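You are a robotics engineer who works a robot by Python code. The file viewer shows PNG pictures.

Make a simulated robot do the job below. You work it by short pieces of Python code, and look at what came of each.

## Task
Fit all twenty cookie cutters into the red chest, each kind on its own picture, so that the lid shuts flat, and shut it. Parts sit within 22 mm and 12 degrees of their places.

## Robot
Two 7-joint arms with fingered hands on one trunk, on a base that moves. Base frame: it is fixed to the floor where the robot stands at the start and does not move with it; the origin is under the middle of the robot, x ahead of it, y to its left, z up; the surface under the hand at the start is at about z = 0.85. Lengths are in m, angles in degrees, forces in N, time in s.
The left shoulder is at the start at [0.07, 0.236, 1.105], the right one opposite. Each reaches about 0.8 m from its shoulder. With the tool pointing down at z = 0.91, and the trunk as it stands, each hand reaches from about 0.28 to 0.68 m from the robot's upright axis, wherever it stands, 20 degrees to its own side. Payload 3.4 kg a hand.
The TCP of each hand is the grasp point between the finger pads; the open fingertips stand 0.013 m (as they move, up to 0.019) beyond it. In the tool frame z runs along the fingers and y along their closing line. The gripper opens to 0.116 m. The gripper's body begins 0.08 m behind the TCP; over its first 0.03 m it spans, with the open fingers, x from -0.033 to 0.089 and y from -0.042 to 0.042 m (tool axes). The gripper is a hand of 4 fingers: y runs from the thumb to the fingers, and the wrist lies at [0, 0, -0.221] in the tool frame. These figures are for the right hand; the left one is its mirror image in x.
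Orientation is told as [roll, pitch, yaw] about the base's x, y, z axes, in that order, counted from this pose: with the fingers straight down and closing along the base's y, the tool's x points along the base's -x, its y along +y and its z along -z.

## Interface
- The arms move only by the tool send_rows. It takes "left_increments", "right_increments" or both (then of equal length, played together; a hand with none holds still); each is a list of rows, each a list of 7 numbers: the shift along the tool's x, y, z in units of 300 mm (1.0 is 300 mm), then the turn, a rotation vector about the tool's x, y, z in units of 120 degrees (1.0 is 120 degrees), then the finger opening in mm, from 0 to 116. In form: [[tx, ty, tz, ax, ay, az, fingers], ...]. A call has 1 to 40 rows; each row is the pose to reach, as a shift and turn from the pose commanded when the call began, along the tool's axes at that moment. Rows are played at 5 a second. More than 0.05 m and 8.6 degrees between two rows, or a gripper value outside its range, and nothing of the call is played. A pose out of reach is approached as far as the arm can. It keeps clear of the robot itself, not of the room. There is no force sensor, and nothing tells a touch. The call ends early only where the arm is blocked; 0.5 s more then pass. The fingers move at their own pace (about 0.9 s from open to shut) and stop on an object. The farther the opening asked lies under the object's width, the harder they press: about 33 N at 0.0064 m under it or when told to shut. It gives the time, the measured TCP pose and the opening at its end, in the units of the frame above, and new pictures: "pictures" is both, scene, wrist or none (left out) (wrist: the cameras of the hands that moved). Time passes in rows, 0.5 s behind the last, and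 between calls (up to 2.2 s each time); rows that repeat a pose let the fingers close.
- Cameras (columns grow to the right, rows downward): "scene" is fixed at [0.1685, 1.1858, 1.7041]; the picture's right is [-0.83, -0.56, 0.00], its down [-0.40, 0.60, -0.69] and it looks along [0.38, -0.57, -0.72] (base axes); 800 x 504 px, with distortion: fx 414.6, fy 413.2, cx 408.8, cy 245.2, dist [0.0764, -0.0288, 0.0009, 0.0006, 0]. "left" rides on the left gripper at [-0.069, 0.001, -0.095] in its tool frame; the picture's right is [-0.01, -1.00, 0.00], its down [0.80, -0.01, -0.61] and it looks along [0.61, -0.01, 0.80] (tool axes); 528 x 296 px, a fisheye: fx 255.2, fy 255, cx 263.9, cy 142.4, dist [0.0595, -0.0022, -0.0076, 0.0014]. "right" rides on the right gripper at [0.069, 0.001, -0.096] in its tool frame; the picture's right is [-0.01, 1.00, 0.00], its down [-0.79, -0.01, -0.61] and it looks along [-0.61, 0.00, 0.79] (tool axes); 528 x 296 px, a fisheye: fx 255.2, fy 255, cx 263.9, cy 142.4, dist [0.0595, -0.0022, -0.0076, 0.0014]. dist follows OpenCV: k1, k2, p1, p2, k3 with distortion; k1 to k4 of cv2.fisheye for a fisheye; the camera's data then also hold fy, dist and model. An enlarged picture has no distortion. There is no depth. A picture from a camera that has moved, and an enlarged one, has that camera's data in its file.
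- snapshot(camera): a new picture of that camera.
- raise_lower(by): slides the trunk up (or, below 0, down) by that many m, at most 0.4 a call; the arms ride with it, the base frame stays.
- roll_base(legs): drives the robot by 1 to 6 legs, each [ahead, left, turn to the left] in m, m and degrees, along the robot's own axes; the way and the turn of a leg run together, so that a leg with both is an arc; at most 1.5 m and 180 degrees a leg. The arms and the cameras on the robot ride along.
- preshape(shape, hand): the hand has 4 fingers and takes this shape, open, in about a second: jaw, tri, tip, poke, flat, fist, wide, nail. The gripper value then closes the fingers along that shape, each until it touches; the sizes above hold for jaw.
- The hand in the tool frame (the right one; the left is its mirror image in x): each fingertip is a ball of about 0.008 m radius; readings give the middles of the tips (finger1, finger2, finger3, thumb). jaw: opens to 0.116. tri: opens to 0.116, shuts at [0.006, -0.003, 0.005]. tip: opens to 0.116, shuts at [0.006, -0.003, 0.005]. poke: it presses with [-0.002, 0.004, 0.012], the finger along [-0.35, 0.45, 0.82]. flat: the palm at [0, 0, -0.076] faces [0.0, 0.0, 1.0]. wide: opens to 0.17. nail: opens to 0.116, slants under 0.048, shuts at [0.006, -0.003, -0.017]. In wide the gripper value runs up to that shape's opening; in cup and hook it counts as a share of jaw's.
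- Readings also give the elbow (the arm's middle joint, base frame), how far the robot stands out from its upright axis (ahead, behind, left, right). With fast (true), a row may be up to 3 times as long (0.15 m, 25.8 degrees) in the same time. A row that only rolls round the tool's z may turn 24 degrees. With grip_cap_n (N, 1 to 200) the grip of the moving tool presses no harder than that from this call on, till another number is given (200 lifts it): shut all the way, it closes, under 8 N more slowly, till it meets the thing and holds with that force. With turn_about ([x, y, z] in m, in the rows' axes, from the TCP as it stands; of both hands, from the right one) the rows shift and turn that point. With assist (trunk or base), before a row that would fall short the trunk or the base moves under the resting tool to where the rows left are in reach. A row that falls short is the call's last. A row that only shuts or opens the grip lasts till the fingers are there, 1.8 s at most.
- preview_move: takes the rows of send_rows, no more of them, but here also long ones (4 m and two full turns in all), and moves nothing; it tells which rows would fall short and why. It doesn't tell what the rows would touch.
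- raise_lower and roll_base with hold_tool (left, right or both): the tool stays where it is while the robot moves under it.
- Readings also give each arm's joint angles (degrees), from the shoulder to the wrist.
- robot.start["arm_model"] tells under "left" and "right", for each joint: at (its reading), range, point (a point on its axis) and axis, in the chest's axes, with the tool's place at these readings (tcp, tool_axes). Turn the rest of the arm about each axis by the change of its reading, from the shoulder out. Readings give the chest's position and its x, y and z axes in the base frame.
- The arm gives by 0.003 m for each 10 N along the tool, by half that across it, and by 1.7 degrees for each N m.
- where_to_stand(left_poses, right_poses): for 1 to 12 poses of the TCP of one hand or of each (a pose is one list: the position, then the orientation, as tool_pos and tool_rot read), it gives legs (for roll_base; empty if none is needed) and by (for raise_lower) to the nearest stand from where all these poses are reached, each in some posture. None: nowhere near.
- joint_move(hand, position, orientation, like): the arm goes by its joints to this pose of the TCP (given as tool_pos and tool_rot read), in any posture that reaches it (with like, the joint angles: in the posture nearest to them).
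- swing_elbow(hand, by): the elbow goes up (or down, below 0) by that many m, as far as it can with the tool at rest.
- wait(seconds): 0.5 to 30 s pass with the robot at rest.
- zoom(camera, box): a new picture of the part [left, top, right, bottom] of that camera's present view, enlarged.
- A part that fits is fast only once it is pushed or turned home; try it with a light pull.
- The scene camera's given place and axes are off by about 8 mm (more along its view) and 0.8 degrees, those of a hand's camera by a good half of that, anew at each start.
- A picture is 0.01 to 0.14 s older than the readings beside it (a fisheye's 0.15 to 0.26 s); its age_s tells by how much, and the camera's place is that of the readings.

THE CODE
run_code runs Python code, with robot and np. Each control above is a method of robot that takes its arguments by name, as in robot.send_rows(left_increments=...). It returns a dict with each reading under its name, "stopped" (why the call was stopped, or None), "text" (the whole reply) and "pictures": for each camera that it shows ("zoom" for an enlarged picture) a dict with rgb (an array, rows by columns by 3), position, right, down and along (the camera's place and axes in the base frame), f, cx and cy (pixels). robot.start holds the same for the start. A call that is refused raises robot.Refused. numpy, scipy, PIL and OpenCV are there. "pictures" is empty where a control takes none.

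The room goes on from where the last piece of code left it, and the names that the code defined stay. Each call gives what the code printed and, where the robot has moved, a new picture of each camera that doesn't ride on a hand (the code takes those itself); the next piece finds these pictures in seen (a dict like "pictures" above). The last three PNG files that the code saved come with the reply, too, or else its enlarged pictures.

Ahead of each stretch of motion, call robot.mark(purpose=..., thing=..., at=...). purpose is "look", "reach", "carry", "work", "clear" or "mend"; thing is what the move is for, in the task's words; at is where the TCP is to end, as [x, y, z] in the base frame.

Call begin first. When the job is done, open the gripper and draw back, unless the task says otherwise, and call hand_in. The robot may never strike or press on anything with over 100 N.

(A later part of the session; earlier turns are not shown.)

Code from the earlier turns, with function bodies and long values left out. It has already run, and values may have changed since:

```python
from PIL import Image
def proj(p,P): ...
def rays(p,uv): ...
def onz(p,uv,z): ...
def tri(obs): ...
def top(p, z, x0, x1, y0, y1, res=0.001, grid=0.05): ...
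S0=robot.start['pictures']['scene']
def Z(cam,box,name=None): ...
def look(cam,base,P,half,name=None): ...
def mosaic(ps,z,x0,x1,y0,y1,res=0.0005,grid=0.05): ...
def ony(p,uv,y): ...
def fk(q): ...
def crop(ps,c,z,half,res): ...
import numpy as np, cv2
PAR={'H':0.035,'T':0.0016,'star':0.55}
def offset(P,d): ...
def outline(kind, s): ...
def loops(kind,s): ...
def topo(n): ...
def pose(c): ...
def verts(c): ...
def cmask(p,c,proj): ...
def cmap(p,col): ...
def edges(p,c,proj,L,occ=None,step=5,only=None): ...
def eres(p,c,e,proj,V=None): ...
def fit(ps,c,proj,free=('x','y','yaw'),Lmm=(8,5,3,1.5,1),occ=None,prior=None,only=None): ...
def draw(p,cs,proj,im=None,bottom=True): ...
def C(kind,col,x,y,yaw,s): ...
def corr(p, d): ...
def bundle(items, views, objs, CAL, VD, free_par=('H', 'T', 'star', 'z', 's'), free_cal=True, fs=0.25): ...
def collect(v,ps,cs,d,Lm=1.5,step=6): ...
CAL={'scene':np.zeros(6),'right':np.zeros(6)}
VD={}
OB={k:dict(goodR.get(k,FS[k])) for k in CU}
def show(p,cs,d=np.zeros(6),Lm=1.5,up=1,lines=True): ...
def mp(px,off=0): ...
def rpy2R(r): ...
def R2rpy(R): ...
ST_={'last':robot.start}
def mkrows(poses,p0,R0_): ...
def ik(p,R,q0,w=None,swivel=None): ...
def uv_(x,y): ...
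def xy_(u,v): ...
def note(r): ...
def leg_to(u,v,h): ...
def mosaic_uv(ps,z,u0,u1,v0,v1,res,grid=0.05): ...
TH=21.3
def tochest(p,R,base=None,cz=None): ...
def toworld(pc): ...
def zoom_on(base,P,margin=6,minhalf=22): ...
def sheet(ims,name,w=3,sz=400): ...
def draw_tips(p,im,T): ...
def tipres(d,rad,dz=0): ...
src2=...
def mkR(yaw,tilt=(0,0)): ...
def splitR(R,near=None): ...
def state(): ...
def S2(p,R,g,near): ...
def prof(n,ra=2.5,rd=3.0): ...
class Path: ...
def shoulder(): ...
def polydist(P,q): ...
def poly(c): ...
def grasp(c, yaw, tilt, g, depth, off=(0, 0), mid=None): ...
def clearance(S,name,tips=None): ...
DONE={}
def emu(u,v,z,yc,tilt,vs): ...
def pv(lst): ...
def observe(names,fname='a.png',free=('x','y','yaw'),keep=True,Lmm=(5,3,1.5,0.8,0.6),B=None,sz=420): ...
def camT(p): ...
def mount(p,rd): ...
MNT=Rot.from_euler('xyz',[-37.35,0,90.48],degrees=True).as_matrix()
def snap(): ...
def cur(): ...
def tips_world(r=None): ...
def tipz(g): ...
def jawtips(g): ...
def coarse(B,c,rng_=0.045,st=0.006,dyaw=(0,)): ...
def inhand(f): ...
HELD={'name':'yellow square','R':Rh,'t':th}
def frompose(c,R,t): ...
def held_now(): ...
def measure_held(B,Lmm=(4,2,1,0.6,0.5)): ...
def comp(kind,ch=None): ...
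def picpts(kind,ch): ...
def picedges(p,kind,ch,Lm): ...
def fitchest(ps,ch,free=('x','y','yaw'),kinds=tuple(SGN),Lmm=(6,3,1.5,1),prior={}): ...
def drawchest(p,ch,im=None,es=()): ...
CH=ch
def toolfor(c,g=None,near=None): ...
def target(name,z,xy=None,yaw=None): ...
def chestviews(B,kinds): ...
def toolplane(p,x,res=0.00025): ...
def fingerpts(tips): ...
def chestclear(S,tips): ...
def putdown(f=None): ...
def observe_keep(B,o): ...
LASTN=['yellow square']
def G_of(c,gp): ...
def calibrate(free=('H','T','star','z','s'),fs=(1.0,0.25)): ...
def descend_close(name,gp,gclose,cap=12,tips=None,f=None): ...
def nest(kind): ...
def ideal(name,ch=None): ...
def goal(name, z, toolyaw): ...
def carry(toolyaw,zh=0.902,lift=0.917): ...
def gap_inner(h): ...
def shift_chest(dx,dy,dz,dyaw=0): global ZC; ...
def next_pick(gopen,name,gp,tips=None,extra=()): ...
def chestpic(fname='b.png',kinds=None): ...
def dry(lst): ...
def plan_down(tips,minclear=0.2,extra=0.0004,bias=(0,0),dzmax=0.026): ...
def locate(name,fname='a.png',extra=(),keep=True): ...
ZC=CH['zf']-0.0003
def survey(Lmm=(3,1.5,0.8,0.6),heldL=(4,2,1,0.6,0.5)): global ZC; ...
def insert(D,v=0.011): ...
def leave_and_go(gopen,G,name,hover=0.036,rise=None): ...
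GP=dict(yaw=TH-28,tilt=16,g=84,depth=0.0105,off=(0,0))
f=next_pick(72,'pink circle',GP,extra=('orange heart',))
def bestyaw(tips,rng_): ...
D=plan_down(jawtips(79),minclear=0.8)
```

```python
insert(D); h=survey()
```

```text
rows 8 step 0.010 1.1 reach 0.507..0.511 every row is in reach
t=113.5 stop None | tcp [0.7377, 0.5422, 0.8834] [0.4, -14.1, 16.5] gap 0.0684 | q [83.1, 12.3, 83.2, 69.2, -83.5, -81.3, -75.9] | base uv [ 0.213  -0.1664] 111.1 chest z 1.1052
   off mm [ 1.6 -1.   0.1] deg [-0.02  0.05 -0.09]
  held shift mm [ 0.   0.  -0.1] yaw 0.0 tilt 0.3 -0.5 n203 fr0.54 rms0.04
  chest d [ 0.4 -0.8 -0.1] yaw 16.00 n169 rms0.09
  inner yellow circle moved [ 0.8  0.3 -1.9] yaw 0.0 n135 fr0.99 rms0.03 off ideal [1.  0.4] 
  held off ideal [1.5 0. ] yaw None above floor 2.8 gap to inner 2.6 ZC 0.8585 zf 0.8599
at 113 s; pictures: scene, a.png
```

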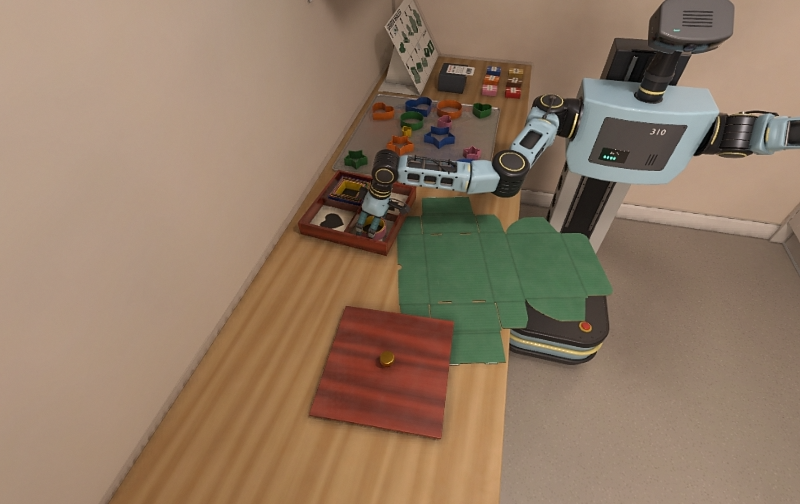

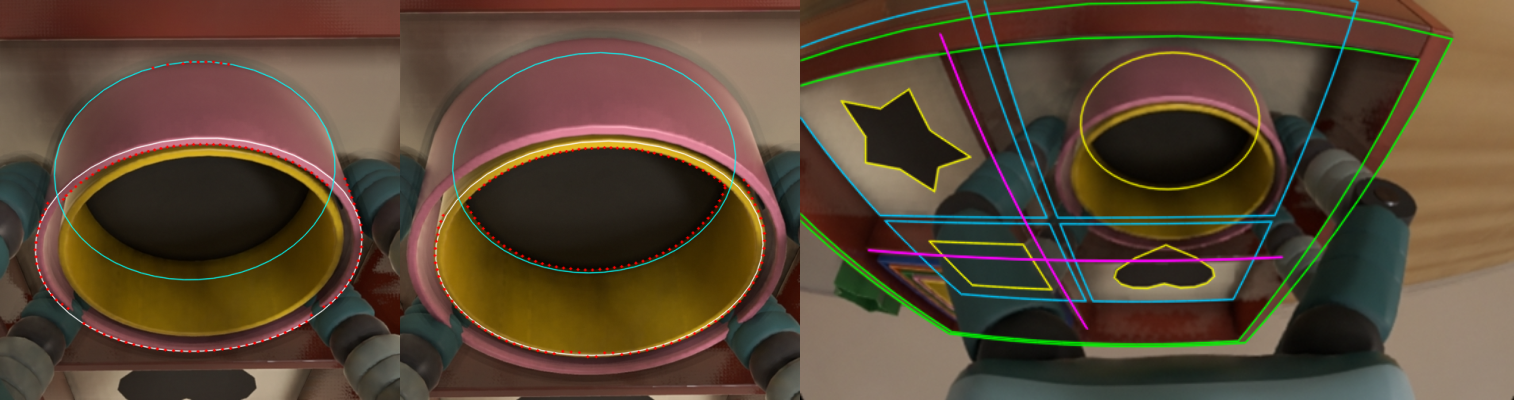

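```python
src2=src2.replace("np.r_[[.5]*3,[.12]*3]","np.r_[[1.0]*3,[.15]*3]"); exec(src2)
PRI={'mu':np.array([-5.5,0.6,-11.0,0,0,0]),'sg':np.array([0.3,1.0,1.2,.3,.3,.3])}
calibrate(); d=CAL['right']; print('tool offset',MNT@d[:3]); print({k:v[:3].round(1) for k,v in VD.items()})
GP=dict(yaw=CH['yaw']-45,tilt=0,g=94,depth=0.007,off=(0,0))
f=next_pick(80,'green circle',GP,extra=('blue heart',)); chestpic()
```

```text
{'right': array([0.28, 0.8 , 0.97, 0.07, 0.09, 0.09]), 'scene': array([2.25, 1.29, 2.31, 0.03, 0.07, 0.06]), 'g': array([0.07, 0.05, 0.17, 1.2 ]), 'cost': 0.0444} {'scene': array([ -0.54,   4.03, -13.94,   0.03,  -0.13,  -0.84]), 'right': array([ -5.55,   1.26, -11.37,   0.23,  -0.02,   0.23])} {'H': 0.0297, 'T': 0.0014, 'star': 0.5978} ztray 0.8536
{'star': [59.59, 50.57, 41.64, 32.57, 23.64], 'circle': [55.75, 50.77, 45.71, 40.77, 35.79], 'square': [53.74, 48.75, 43.77, 38.83, 33.76], 'heart': [56.65, 47.18, 37.63, 28.28, 18.56]}
tool offset [ 5.9425 -5.4968 -9.8038]
{'R0': array([0.3, 0.1, 0.6]), 'S0': array([-0.,  0., -0.]), 'V1': array([-1. , -0.7,  0.2]), 'V2': array([-0.6,  0.1,  0.1]), 'V8': array([0.7, 0.7, 0.5]), 'V11': array([-0.1,  0.6,  0.2]), 'V13': array([0.3, 0.6, 0.4]), 'V16': array([-0.4,  0.6,  0.3]), 'V18': array([-0.5, -0.3, -0.2]), 'V20': array([ 0.9, -0.9, -2.3])}
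 own [4.1, 4.0, 4.1, 4.0] other (12.0, 'blue heart') depth [7. 7. 7. 7.]
rows 23 step 0.040 3.0 reach 0.422..0.541 every row is in reach
t=119.0 stop None | tcp [0.9876, -0.0275, 0.9161] [-0.3, 0.1, -28.6] gap 0.093 | q [94.7, 94.2, 77.3, 52.5, -85.1, -96.0, -96.5] | base uv [ 0.2129 -0.1664] 111.1 chest z 1.1064
   off mm [ 1.8  1.3 -1.1] deg [ 0.4  -0.22  0.23]
  green circle   d= -0.3  -1.0   0.1 yaw   0.0 n 263 fr0.60 rms0.05
  blue heart     d= -0.3  -1.1   0.2 yaw  -0.3 n 149 fr0.36 rms0.08
at 119 s; pictures: scene, a.png, b.png
```

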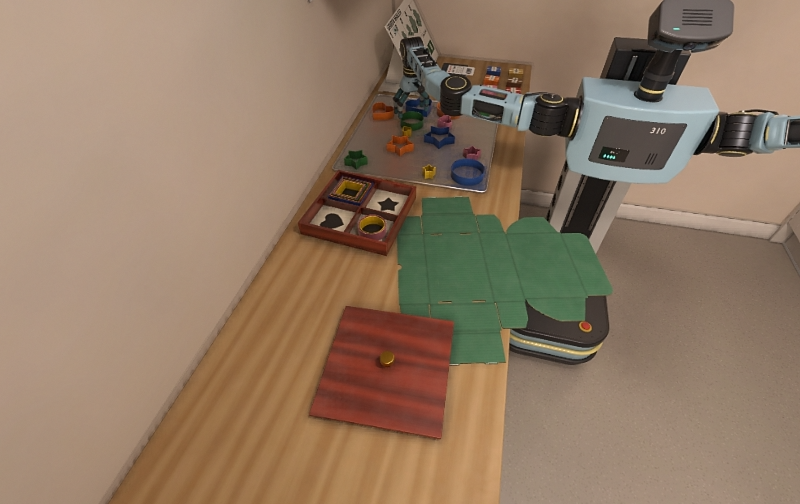

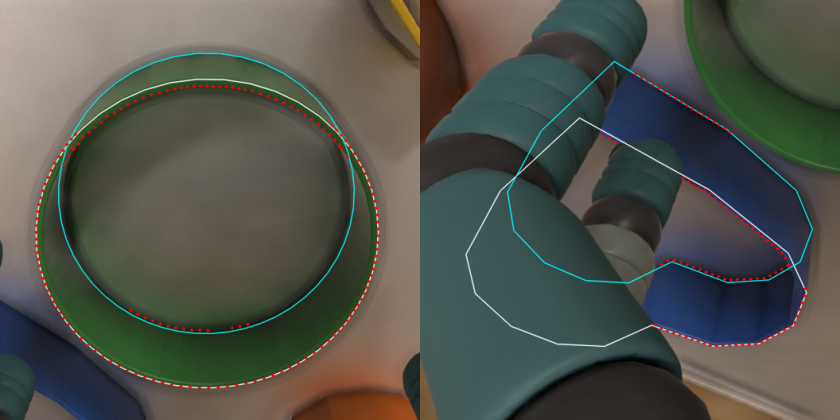

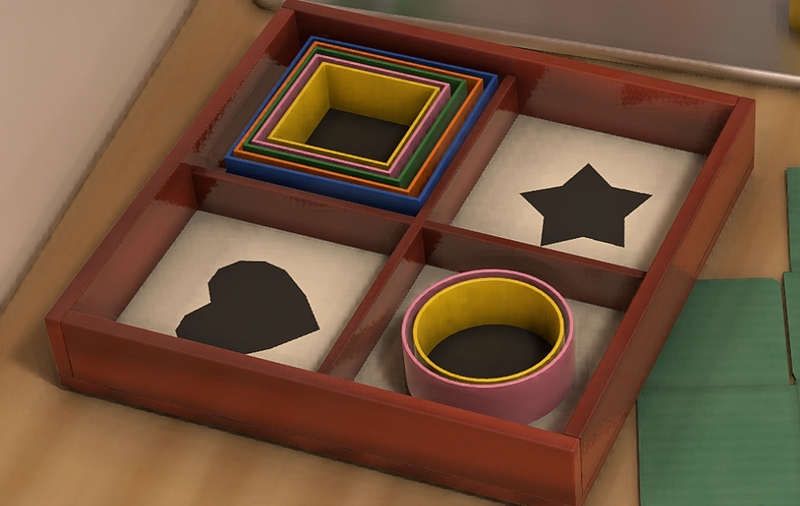

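```python
h=descend_close('green circle',GP,78)
assert h['frac']>0.3 and abs(h['rx'])+abs(h['ry'])<3 and ST_['last']['right_finger_gap']>0.076
bestyaw(jawtips(90),CH['yaw']+np.arange(-55,-34,5))
carry(CH['yaw']-45); h=survey(); D=plan_down(jawtips(90),minclear=0.6)
```

```text
own [4.1, 4.0, 4.1, 4.0] other (11.2, 'blue heart') depth [7. 7. 7. 7.]
rows 8 step 0.009 0.1 reach 0.538..0.540 every row is in reach
t=122.2 stop None | tcp [0.9845, -0.0307, 0.8833] [0.1, 0.1, -29.1] gap 0.0812 | q [99.2, 93.7, 80.1, 54.1, -88.9, -90.3, -97.5] | base uv [ 0.213  -0.1664] 111.1 chest z 1.1064
   off mm [-0.9 -0.8  1.9] deg [-0.1   0.14  0.04]
  tips [[0.0184, 0.0489, 0.0051], [-0.0186, 0.0485, 0.0049], [-0.0189, -0.0461, 0.0047], [0.0192, -0.047, 0.0055]]
  held shift mm [-0.5  2.4  0.3] yaw 0.0 tilt -0.1 0.4 n236 fr0.58 rms0.07
  in hand [ 0.5508  0.6336 27.807 ]
-39:-2.4/0.548  -34:-0.7/0.548  -29:1.4/0.548  -24:-0.4/0.548  -19:-1.9/0.548  
rows 23 step 0.042 0.0 reach 0.449..0.550 every row is in reach
t=127.2 stop None | tcp [0.7329, 0.539, 0.9337] [0.5, -0.1, -28.7] gap 0.0803 | q [89.9, 24.9, 78.8, 52.7, -82.8, -98.3, -27.1] | base uv [ 0.213  -0.1664] 111.1 chest z 1.1087
   off mm [-3.7 -2.2  3.9] deg [0.3  0.29 0.03]
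  held shift mm [ 0. -0.  0.] yaw 0.0 tilt 0.7 0.2 n294 fr0.73 rms0.08
  chest d [-1.9 -1.3 -0.4] yaw 15.91 n66 rms0.07
  inner pink circle moved [-3.  -1.6  1.5] yaw 0.0 n137 fr0.45 rms0.04 off ideal [-1.5 -1.6] 
  held off ideal [ 1.4 -0.7] yaw None above floor 44.7 gap to inner 2.7 ZC 0.8600 zf 0.8614
  release 0.4 mm above floor, finger clearance 1.3, gap to inner 2.7 move [ -0.8   1.1 -44.2   0.   -0.7  -0.2]
at 127 s; pictures: scene, a.png
```

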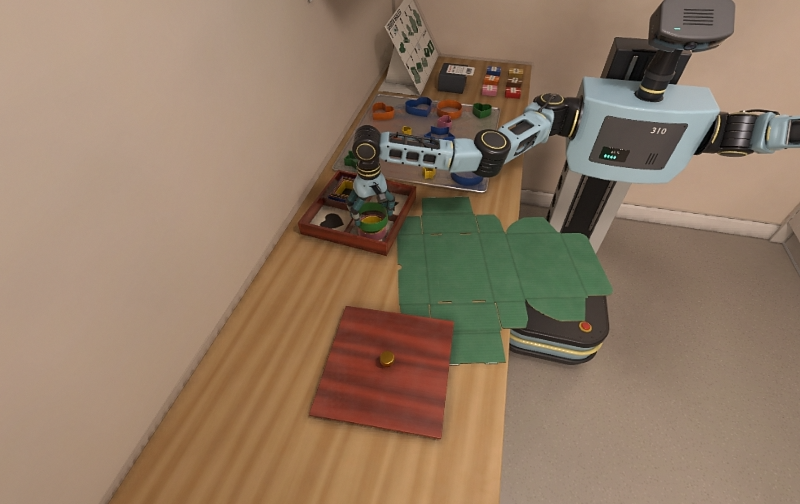

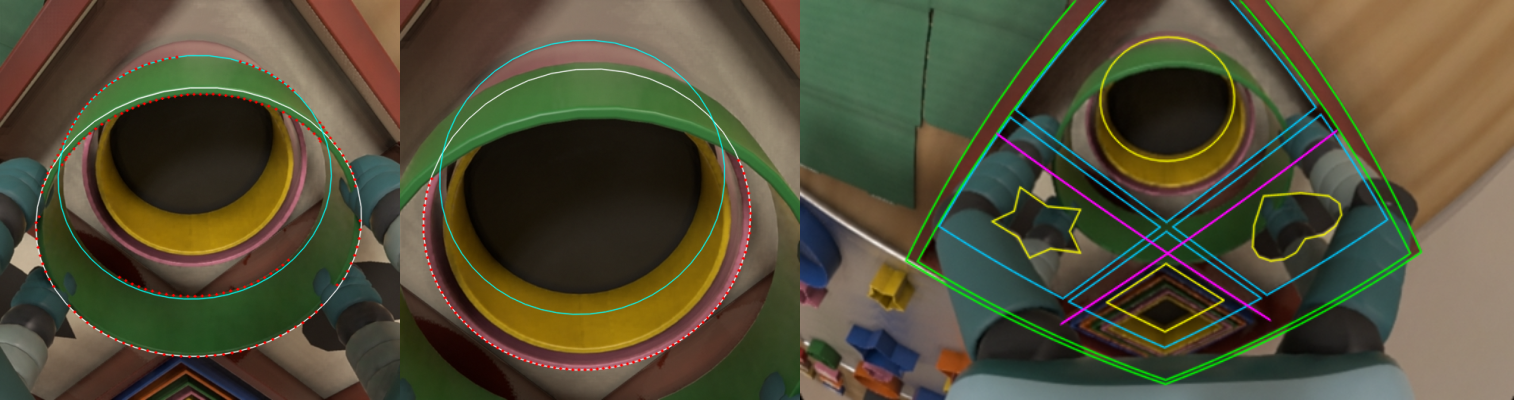

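```python
insert(D); h=survey()
```

```text
rows 8 step 0.010 0.5 reach 0.544..0.546 every row is in reach
t=129.2 stop None | tcp [0.7331, 0.5393, 0.8891] [0.2, -0.4, -28.7] gap 0.0797 | q [86.1, 24.3, 83.6, 52.9, -82.6, -93.7, -27.0] | base uv [ 0.213  -0.1664] 111.1 chest z 1.107
   off mm [-0.4 -0.4  0.9] deg [0.07 0.26 0.06]
  held shift mm [ 0.1 -0.2 -0. ] yaw 0.0 tilt -0.2 -0.3 n202 fr0.50 rms0.06
  chest d [-0.4  0.2 -0.8] yaw 16.12 n52 rms0.06
  inner pink circle moved [-0.9 -0.4  0.3] yaw 0.0 n88 fr0.43 rms0.04 off ideal [ 0.6 -0.3] 
  held off ideal [ 1.2 -0.3] yaw None above floor 0.7 gap to inner 3.0 ZC 0.8603 zf 0.8617
at 129 s; pictures: scene, a.png
```

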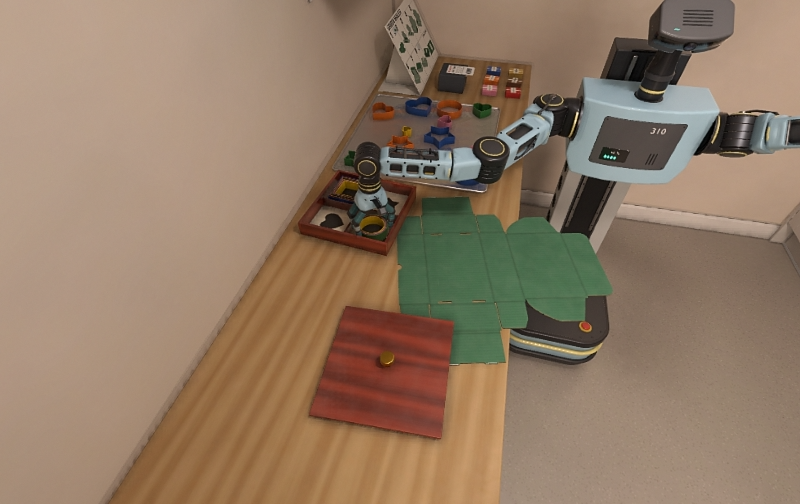

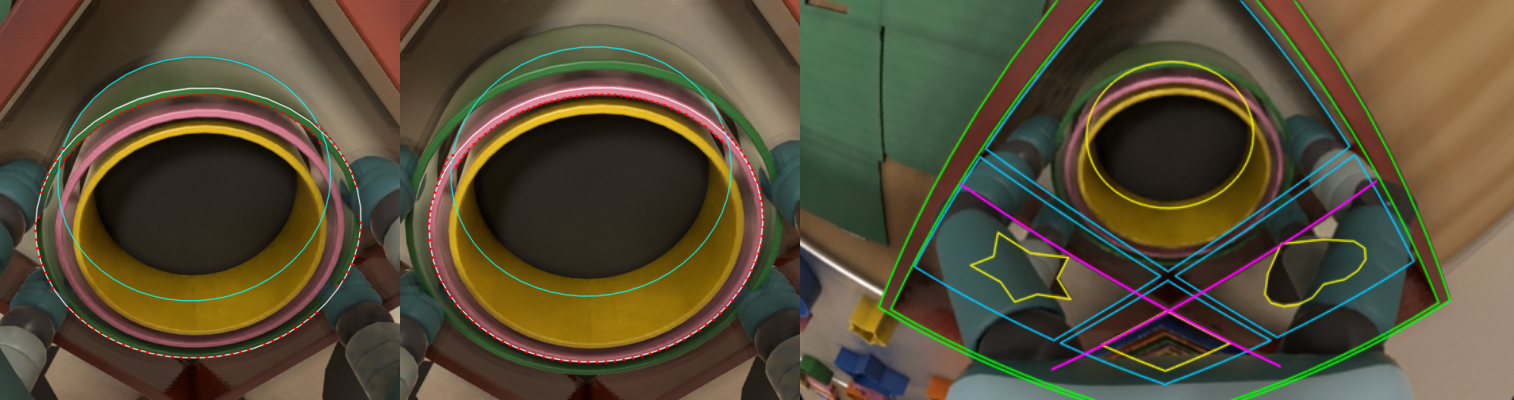

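```python
LASTN[0]=HELD['name']; putdown()
GP=dict(dyaw=-18,tilt=0,g=116,depth=0.008,off=(0.006,0)); G=G_of(OB['yellow star'],GP)
leave_and_go(90,G,'yellow star',hover=0.045)
r=note(robot.preshape(shape='tri',hand='right')); ST_['g']=116.; print(r['right_fingertips'],r['right_shape'])
B=snap(); Image.fromarray(cv2.resize(draw_tips(corr(B,CAL['right']),B['rgb'].copy(),tips_world()),None,fx=1.6,fy=1.6)).save('a.png')
p=look('scene',S0,cur()[0],(66,42),'b.png')
```

```text
rows 16 step 0.037 3.1 reach 0.337..0.547 every row is in reach
t=133.5 stop None | tcp [0.757, 0.2119, 0.9275] [-0.2, -0.2, -1.8] gap 0.1154 | q [93.3, 21.9, 81.2, 120.5, -96.6, -94.6, -119.9] | base uv [ 0.213  -0.1664] 111.1 chest z 1.1013
   off mm [-0.9  0.8  2.3] deg [-0.31 -0.21 -0.19]
t=134.4 stop None | tcp [0.7571, 0.2119, 0.9275] [-0.4, -0.2, -1.9] gap 0.1154 | q [93.3, 21.8, 81.3, 120.4, -96.6, -94.6, -119.8] | base uv [ 0.213  -0.1664] 111.1 chest z 1.1013
[[0.0191, 0.0656, 0.0047], [-0.0191, 0.0659, 0.0028], [-0.0194, -0.0661, 0.0046], [0.0183, -0.0664, 0.0053]] tri
at 134 s; pictures: scene, a.png, b.png
```

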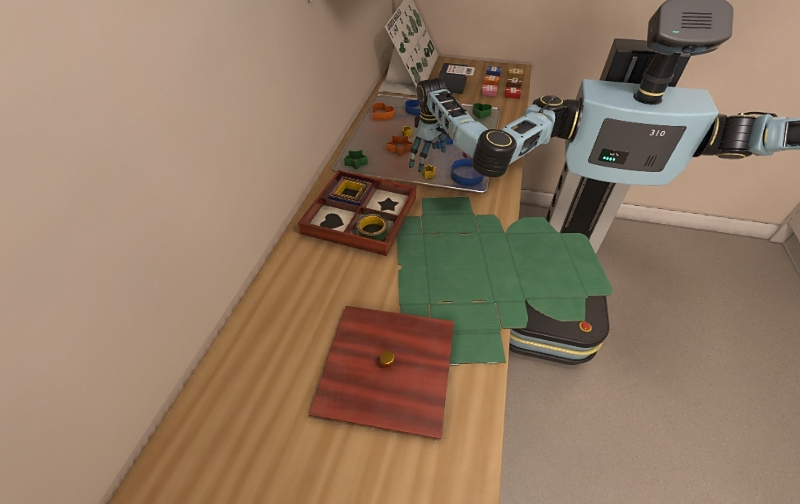

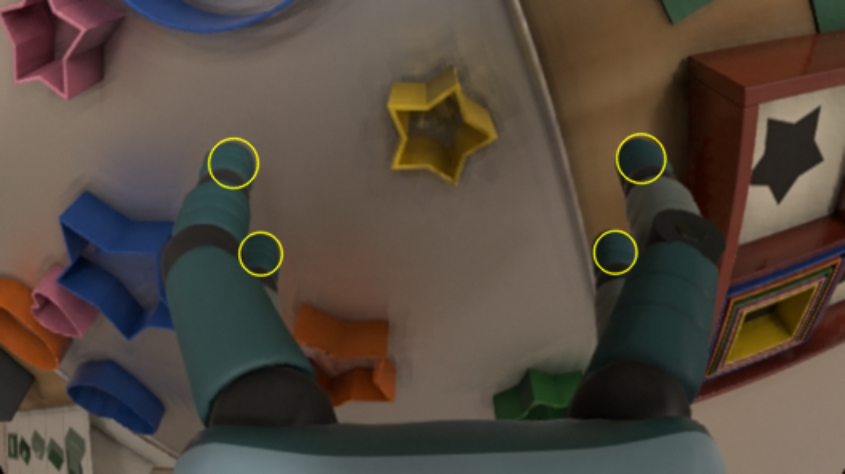

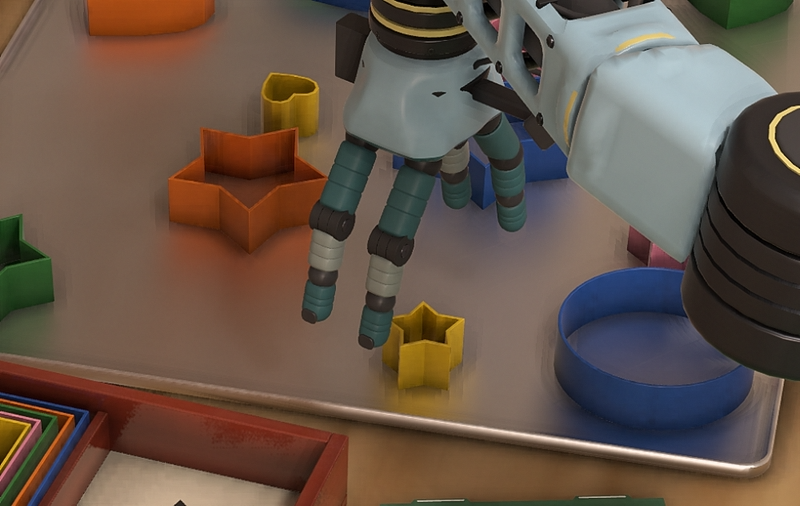

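```python
S=state(); T_=S.copy(); T_[2]-=0.008; T_[6]=52
r=Path().to(T_,n=3).hold(2).go(); print(r['right_fingertips'])
B=snap(); Image.fromarray(cv2.resize(draw_tips(corr(B,CAL['right']),B['rgb'].copy(),tips_world()),None,fx=1.6,fy=1.6)).save('a.png')
p=look('scene',S0,cur()[0],(66,42),'b.png')
```

```text
rows 5 step 0.005 0.0 reach 0.336..0.337 every row is in reach
t=135.9 stop None | tcp [0.7574, 0.211, 0.9189] [-0.4, -0.2, -1.9] gap 0.0495 | q [92.9, 21.7, 82.8, 120.7, -95.6, -93.6, -119.7] | base uv [ 0.213  -0.1664] 111.1 chest z 1.1013
   off mm [-0.7 -0.2  0.7] deg [-0.01  0.08  0.04]
[[0.0188, 0.0332, 0.0038], [-0.0191, 0.0316, 0.0042], [-0.0195, -0.0323, 0.0041], [0.0182, -0.0327, 0.0036]]
at 136 s; pictures: scene, a.png, b.png
```

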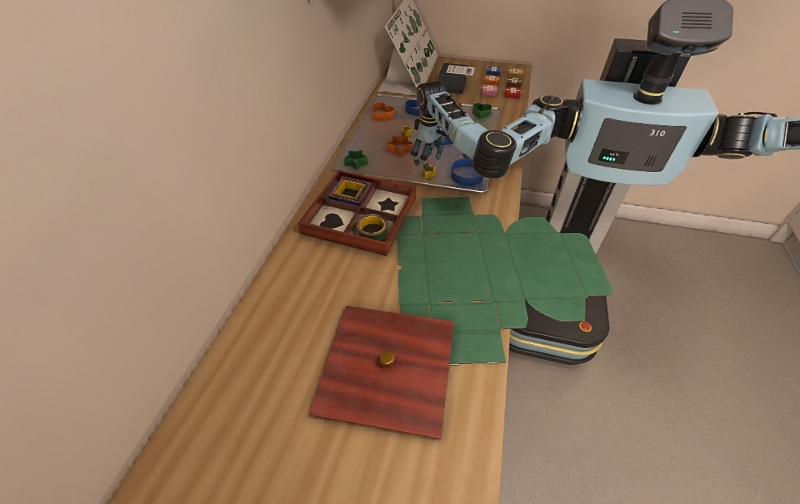

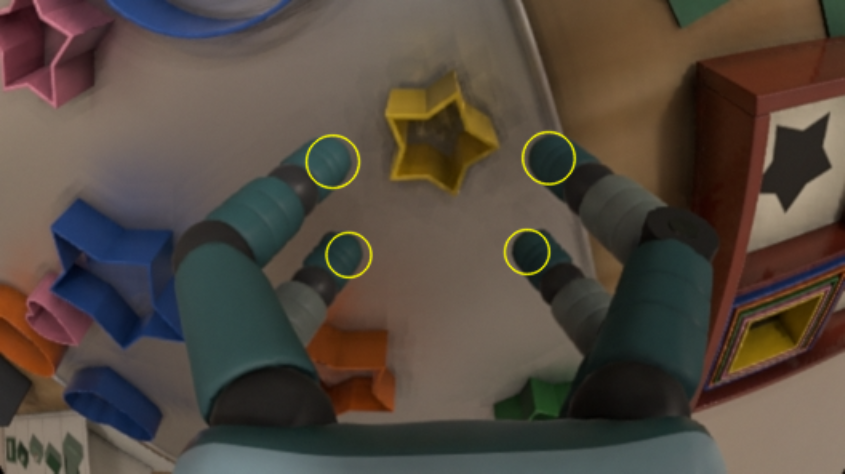

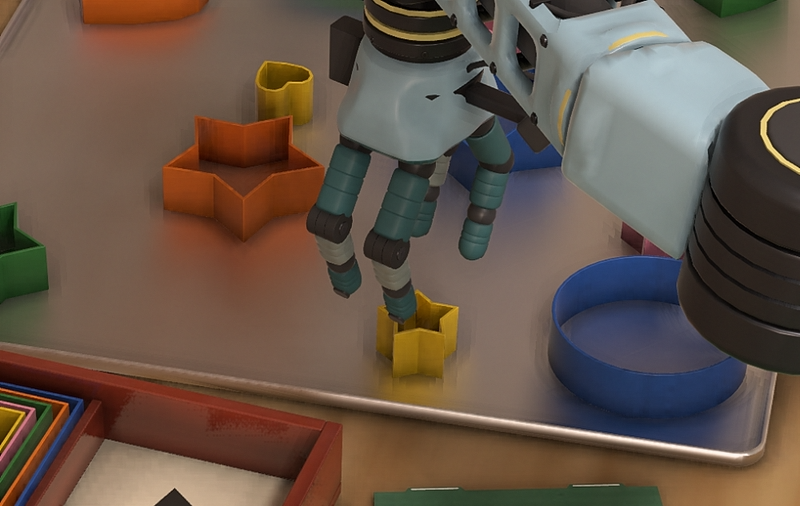

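```python
def notchx(c): return 0.309*(PAR['star']*c['s']+0.008)
c=OB['yellow star']; GP=dict(dyaw=-36,tilt=0,g=40,depth=0.009,off=(0.019+notchx(c)+0.0003,0))
f=locate('yellow star',None)
assert not f.get('moved')
def descend_close(name,gp,gclose,cap=12,tips=None,pre=False):
    f=OB[name]; assert f['frac']>0.3,'poor fit'
    G=G_of(f,gp); G[3]=state()[3]+(G[3]-state()[3]+180)%360-180; clearance(G,name,tips); P=Path(); d=G-state()
    if np.linalg.norm(d[:2])>0.004 or abs(d[3])>3 or abs(d[6])>3:
        A=G.copy(); A[2]=min(state()[2],G[2]+gp['depth']+0.0075+0.008); P.to(A,v=0.015,ra=1,rd=1.5); P.to(G,v=0.012,ra=1,rd=2)
    else: P.to(G,v=0.012)
    P.grip(gclose).hold(1).go(grip_cap_n=cap)
    print('  tips',ST_['last']['right_fingertips'])
    B=snap(); HELD['name']=name; HELD['R'],HELD['t']=inhand(f); h,p=measure_held(B,Lmm=(5,3,1.5,0.8,0.5)); print('  in hand',HELD['t']*1e3)
    Image.fromarray(np.hstack([cv2.resize(show(p,[h],CAL['right'],Lm=0.6),(400,400)),cv2.resize(B['rgb'],(714,400))])).save('a.png'); return h
h=descend_close('yellow star',GP,21,cap=10)
```

```text
yellow star    d= -1.2   0.3  -0.6 yaw   0.2 n 181 fr0.49 rms0.08
 own [4.8, 21.4, 21.4, 4.8] other (49.5, 'blue circle') depth [9. 9. 9. 9.]
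rows 10 step 0.010 6.1 reach 0.334..0.347 every row is in reach
t=139.6 stop None | tcp [0.7767, 0.2031, 0.8783] [0.0, 0.1, -18.8] gap 0.0222 | q [91.2, 26.3, 90.2, 117.5, -90.6, -89.0, -103.8] | base uv [ 0.213  -0.1664] 111.1 chest z 1.1013
   off mm [ 1.3  0.1 -0.4] deg [0.47 0.03 0.09]
  tips [[0.019, 0.0199, 0.0036], [-0.0189, 0.0067, -0.0002], [-0.0191, -0.0074, -0.0001], [0.0185, -0.0194, 0.0042]]
  held shift mm [ 0.9 -0.1  1.5] yaw 0.5 tilt -1.2 0.2 n203 fr0.52 rms0.07
  in hand [26.7291 -0.7331 23.6762]
at 140 s; pictures: scene, a.png
```

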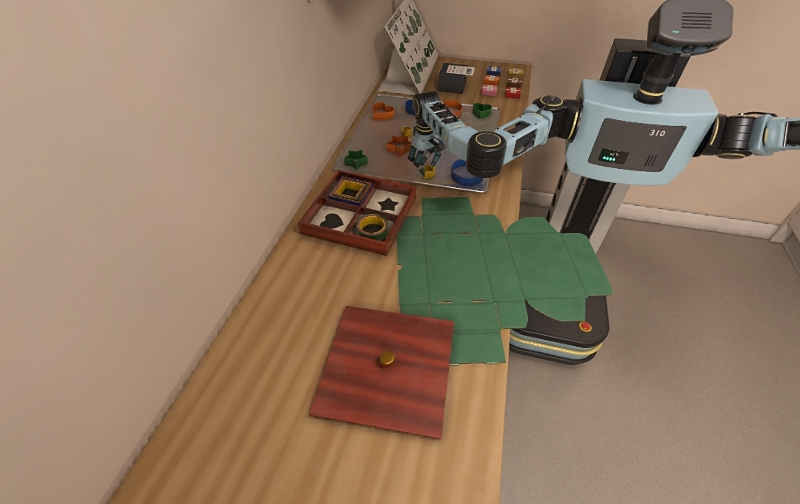

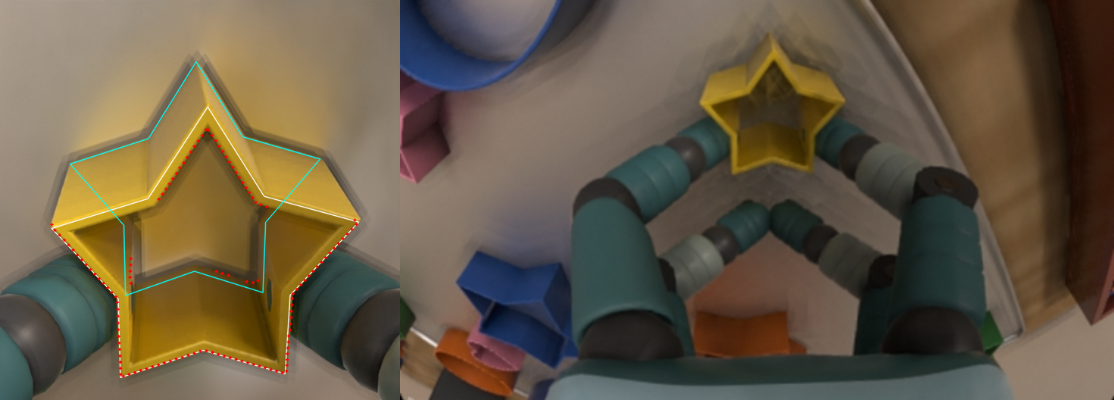

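```python
carry(CH['yaw']-36); h=survey(); D=plan_down(jawtips(33),minclear=0.6)
```

```text
rows 14 step 0.035 0.3 reach 0.348..0.475 every row is in reach
t=143.0 stop None | tcp [0.793, 0.4077, 0.9239] [1.3, 0.3, -19.8] gap 0.0213 | q [92.5, 23.7, 83.2, 82.0, -90.0, -95.8, -64.7] | base uv [ 0.213  -0.1664] 111.1 chest z 1.1013
   off mm [ 0.4 -0.1 -1.7] deg [ 0.21  0.09 -0.02]
  held shift mm [ 0.8  0.1 -0.6] yaw 0.1 tilt 0.6 -2.1 n225 fr0.57 rms0.07
  chest d [ 1.1  2.4 -0.9] yaw 16.02 n205 rms0.13
  held off ideal [-0.2 -1.9] yaw 0.2 above floor 41.7 gap to inner 99.0 ZC 0.8594 zf 0.8608
  release 7.9 mm above floor, finger clearance 0.8, gap to inner 99.0 move [  1.    2.1 -34.6  -0.2  -0.6   2.1]
at 143 s; pictures: scene, a.png
```

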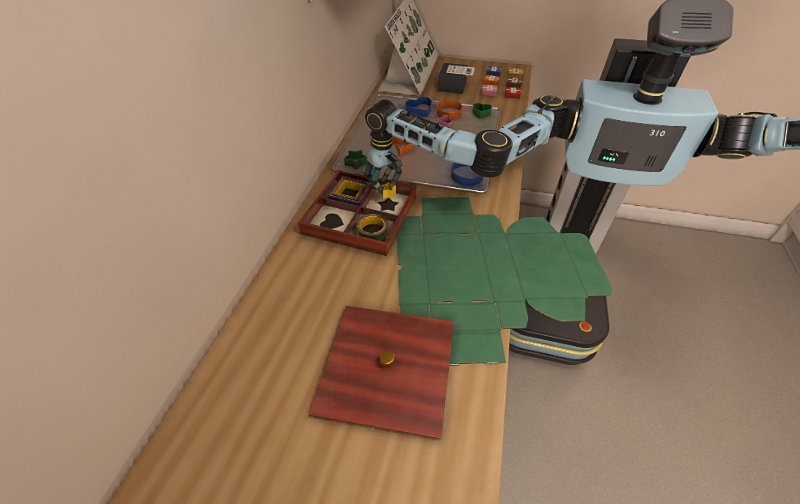

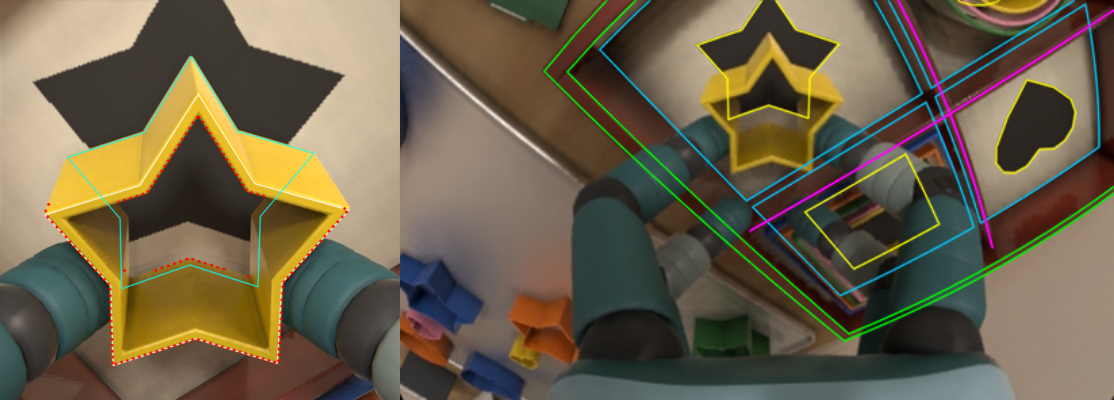

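```python
def ideal(name,ch=None):
    ch=ch or CH; c=OB[name]; xy=comp(c['kind'],ch); e=np.array([np.cos(np.radians(ch['yaw'])),np.sin(np.radians(ch['yaw']))])
    if c['kind']=='heart': xy=xy+0.05*(c['s']-0.0566)*e
    if c['kind']=='star': xy=xy-0.0042*e
    return xy
def fingerpts(tips):
    out=[]
    for t in np.asarray(tips):
        k=min(0.8,max(0,0.32-0.012*(abs(t[1])*1e3-41))+0.006*max(0,36-abs(t[1])*1e3))
        for dz in (0,.003,.006,.009,.012,.015,.018,.022,.026,.03): out.append(t+[0,np.sign(t[1])*(k*min(dz,.018)+0.55*k*max(0,dz-.018)),-dz])
    return np.array(out)
D=plan_down(jawtips(32),minclear=0.6); insert(D); h=survey()
```

```text
release 9.4 mm above floor, finger clearance 0.8, gap to inner 99.0 move [ -3.    1.  -33.1  -0.2  -0.6   2.1]
rows 6 step 0.010 0.7 reach 0.475..0.479 every row is in reach
t=144.9 stop None | tcp [0.7908, 0.4088, 0.8936] [-0.1, 2.1, -20.1] gap 0.0211 | q [89.9, 24.7, 87.3, 80.4, -88.5, -94.5, -63.8] | base uv [ 0.213  -0.1664] 111.1 chest z 1.1013
   off mm [ 1.  -0.2  1.6] deg [ 0.05 -0.16 -0.02]
  held shift mm [ 0.4 -0.1 -1.3] yaw -0.1 tilt 0.3 -0.5 n268 fr0.69 rms0.09
  chest d [ 0.2 -1.2 -0.6] yaw 15.87 n190 rms0.12
  held off ideal [ 0.7 -0.4] yaw -0.1 above floor 9.1 gap to inner 99.0 ZC 0.8587 zf 0.8601
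at 145 s; pictures: scene, a.png
```

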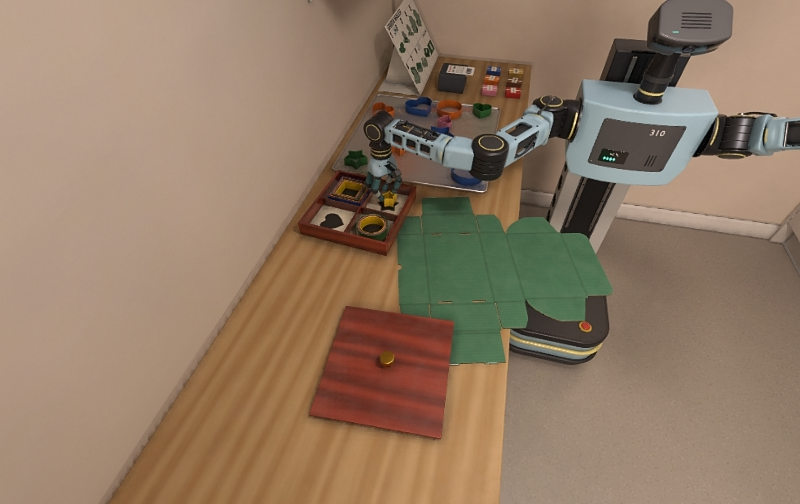

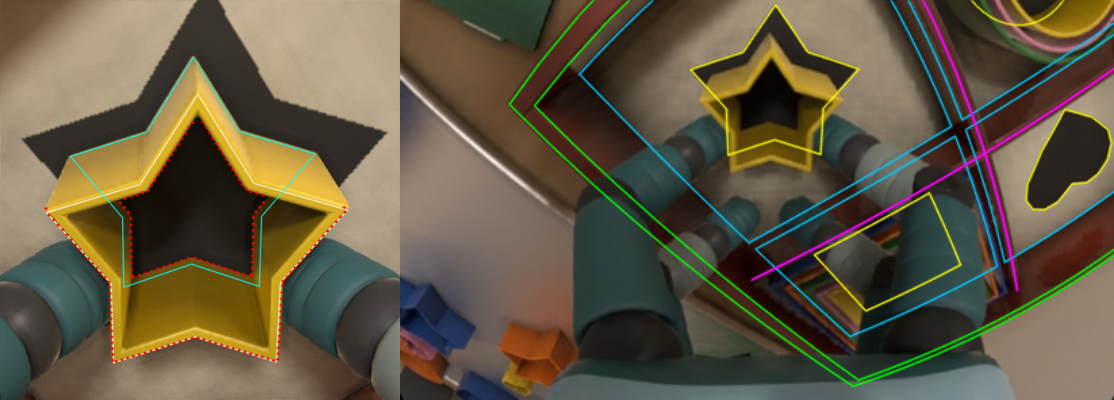

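```python
D=plan_down(jawtips(30.5),minclear=0.0,bias=(0,0.001),extra=0.001)
Path().to(D,n=2,ra=0.5,rd=1.5).go()
LASTN[0]=HELD['name']; B=snap(); putdown()
GP=dict(yaw=CH['yaw']-45,tilt=0,g=105,depth=0.005,off=(0,0)); G=G_of(OB['orange circle'],GP); clearance(G,'orange circle')
leave_and_go(31,G,'orange circle'); chestpic()
r=note(robot.preshape(shape='jaw',hand='right')); ST_['g']=116.
f=locate('orange circle')
```

```text
release 1.0 mm above floor, finger clearance 0.1, gap to inner 99.0 move [-0.8  1.5 -8.3  0.1 -0.3  0.5]
rows 2 step 0.006 0.5 reach 0.478..0.481 every row is in reach
t=145.9 stop None | tcp [0.7881, 0.4088, 0.885] [-0.6, 2.2, -20.2] gap 0.0207 | q [89.1, 24.8, 88.4, 79.7, -88.2, -94.1, -63.2] | base uv [ 0.213  -0.1664] 111.1 chest z 1.1013
   off mm [-1.2 -0.5  0.9] deg [-0.    0.02 -0.1 ]
 own [4.2, 4.2, 4.2, 4.2] other (10.8, 'blue heart') depth [5. 5. 5. 5.]
rows 22 step 0.041 0.6 reach 0.403..0.526 every row is in reach
t=151.7 stop None | tcp [0.9109, -0.1898, 0.9161] [0.0, 0.3, -28.9] gap 0.1059 | q [97.6, 109.9, 70.9, 60.3, -81.7, -99.4, -119.0] | base uv [ 0.213  -0.1664] 111.1 chest z 1.1005
   off mm [-0.2 -1.1 -3.1] deg [0.23 0.14 0.26]
t=152.6 stop None | tcp [0.911, -0.1896, 0.9161] [0.0, 0.3, -28.9] gap 0.1158 | q [97.6, 109.9, 70.9, 60.3, -81.8, -99.4, -119.0] | base uv [ 0.213  -0.1664] 111.1 chest z 1.1005
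  orange circle  d= -0.1  -0.1   0.5 yaw   0.0 n 294 fr0.69 rms0.05
at 153 s; pictures: scene, b.png, a.png
```

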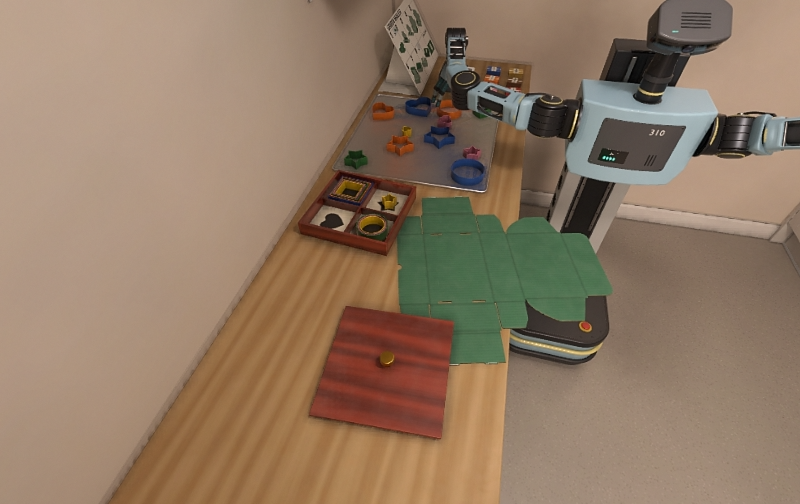

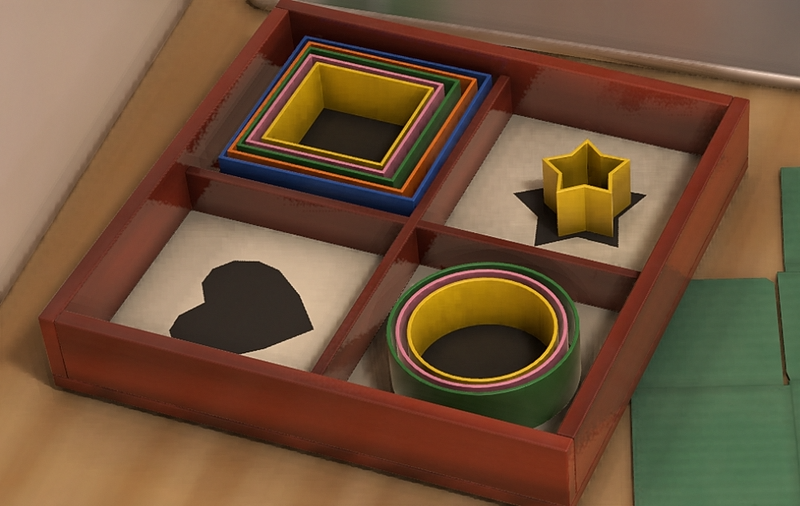

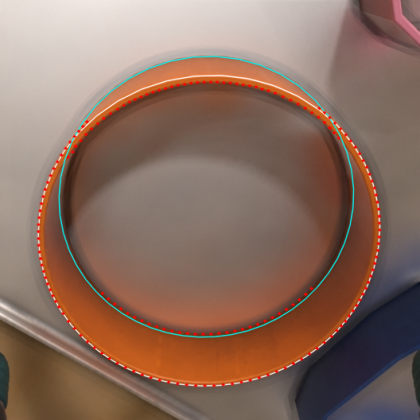

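```python
GP=dict(yaw=CH['yaw']-45,tilt=0,g=114,depth=0.006,off=(0.0035,0))
h=descend_close('orange circle',GP,89)
assert h['frac']>0.3 and abs(h['rx'])+abs(h['ry'])<3 and ST_['last']['right_finger_gap']>0.087
carry(CH['yaw']-45); h=survey(); D=plan_down(jawtips(100),minclear=0.2)
```

```text
own [7.6, 9.6, 9.5, 7.7] other (5.3, 'blue heart') depth [6. 6. 6. 6.]
rows 7 step 0.012 0.1 reach 0.525..0.525 every row is in reach
t=154.9 stop None | tcp [0.9142, -0.1909, 0.8826] [-0.3, -0.1, -29.4] gap 0.0945 | q [101.7, 109.9, 71.7, 59.9, -82.9, -94.2, -118.4] | base uv [ 0.213  -0.1664] 111.1 chest z 1.1005
   off mm [ 0.2 -0.4 -0.1] deg [-0.27 -0.31  0.06]
  tips [[0.0194, 0.0546, 0.0063], [-0.0195, 0.051, 0.0061], [-0.0196, -0.0508, 0.0061], [0.0191, -0.0546, 0.005]]
  held shift mm [-0.4 -0.8 -0.5] yaw 0.0 tilt -0.2 0.1 n261 fr0.64 rms0.07
  in hand [ 4.0016 -0.5007 28.8355]
rows 27 step 0.040 0.0 reach 0.389..0.550 every row is in reach
t=161.7 stop None | tcp [0.7342, 0.5404, 0.9329] [0.2, -0.1, -29.0] gap 0.0933 | q [93.7, 25.5, 82.3, 50.8, -88.6, -96.6, -26.3] | base uv [ 0.213  -0.1664] 111.1 chest z 1.1004
   off mm [-3.3  0.5  2.1] deg [ 0.13  0.23 -0.08]
  held shift mm [-0.1  0.6  0.8] yaw 0.0 tilt 0.6 0.3 n344 fr0.84 rms0.10
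  chest d [-0.3 -2.   0.8] yaw 15.99 n57 rms0.07
  inner green circle moved [-1.6 -2.7  2.7] yaw 0.0 n194 fr0.59 rms0.06 off ideal [-0.5 -2.9] 
  held off ideal [-1.1  2.8] yaw None above floor 42.5 gap to inner -0.3 ZC 0.8614 zf 0.8628
  release 10.4 mm above floor, finger clearance 0.5, gap to inner 2.8 move [  1.3  -2.6 -32.1   0.   -0.6  -0.3]
at 162 s; pictures: scene, a.png
```

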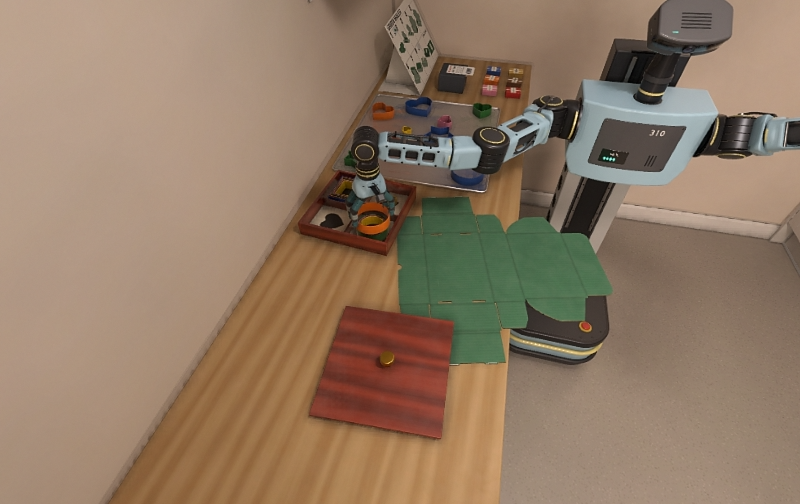

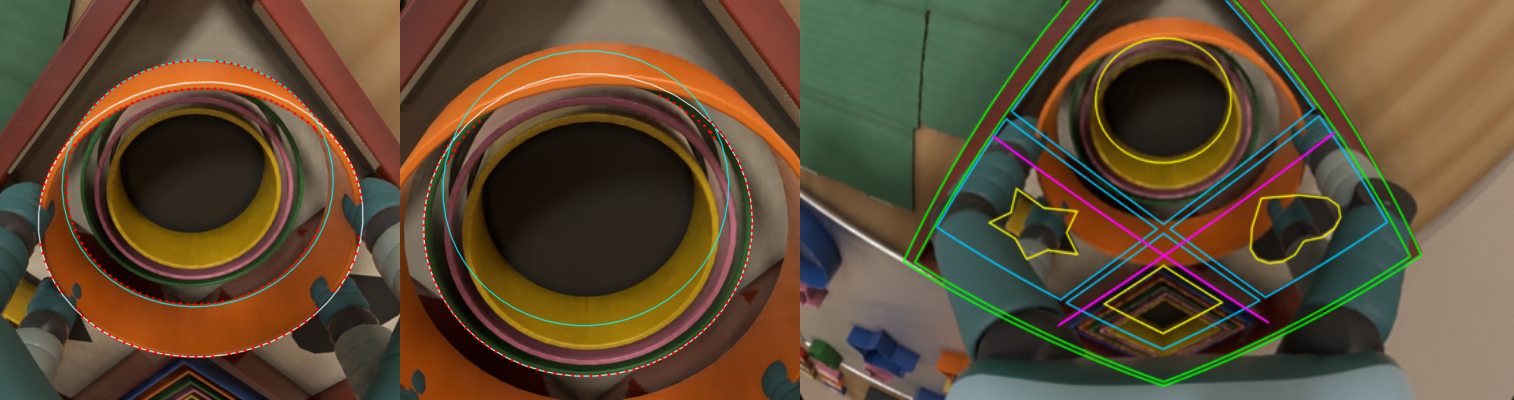

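```python
def tie():
    dz=ZC+0.0003-CH['zf']
    for k in('zf','zr','zd'): CH[k]+=dz
    for k in DONE: OB[k]['z']=ZC
tie(); D=plan_down(jawtips(100),minclear=0.2); insert(D); h=survey()
```

```text
release 9.4 mm above floor, finger clearance 0.6, gap to inner 2.8 move [  1.3  -2.6 -33.1   0.   -0.6  -0.3]
rows 7 step 0.011 0.5 reach 0.546..0.548 every row is in reach
t=163.3 stop None | tcp [0.7353, 0.5383, 0.8996] [-0.2, -0.6, -29.0] gap 0.0933 | q [89.7, 24.8, 84.5, 52.4, -86.8, -94.1, -26.9] | base uv [ 0.213  -0.1664] 111.1 chest z 1.1004
   off mm [-0.5  1.5  0.7] deg [0.02 0.02 0.06]
  held shift mm [ 0.2 -0.1 -0. ] yaw 0.0 tilt -0.0 -0.1 n206 fr0.51 rms0.08
  chest d [ 1.8  2.6 -1.8] yaw 16.01 n69 rms0.06
  inner green circle moved [ 0.6  1.8 -0.7] yaw 0.0 n98 fr0.44 rms0.08 off ideal [1.8 1.5] 
  held off ideal [ 0.1 -1.2] yaw None above floor 10.8 gap to inner 2.1 ZC 0.8607 zf 0.8610
at 163 s; pictures: scene, a.png
```

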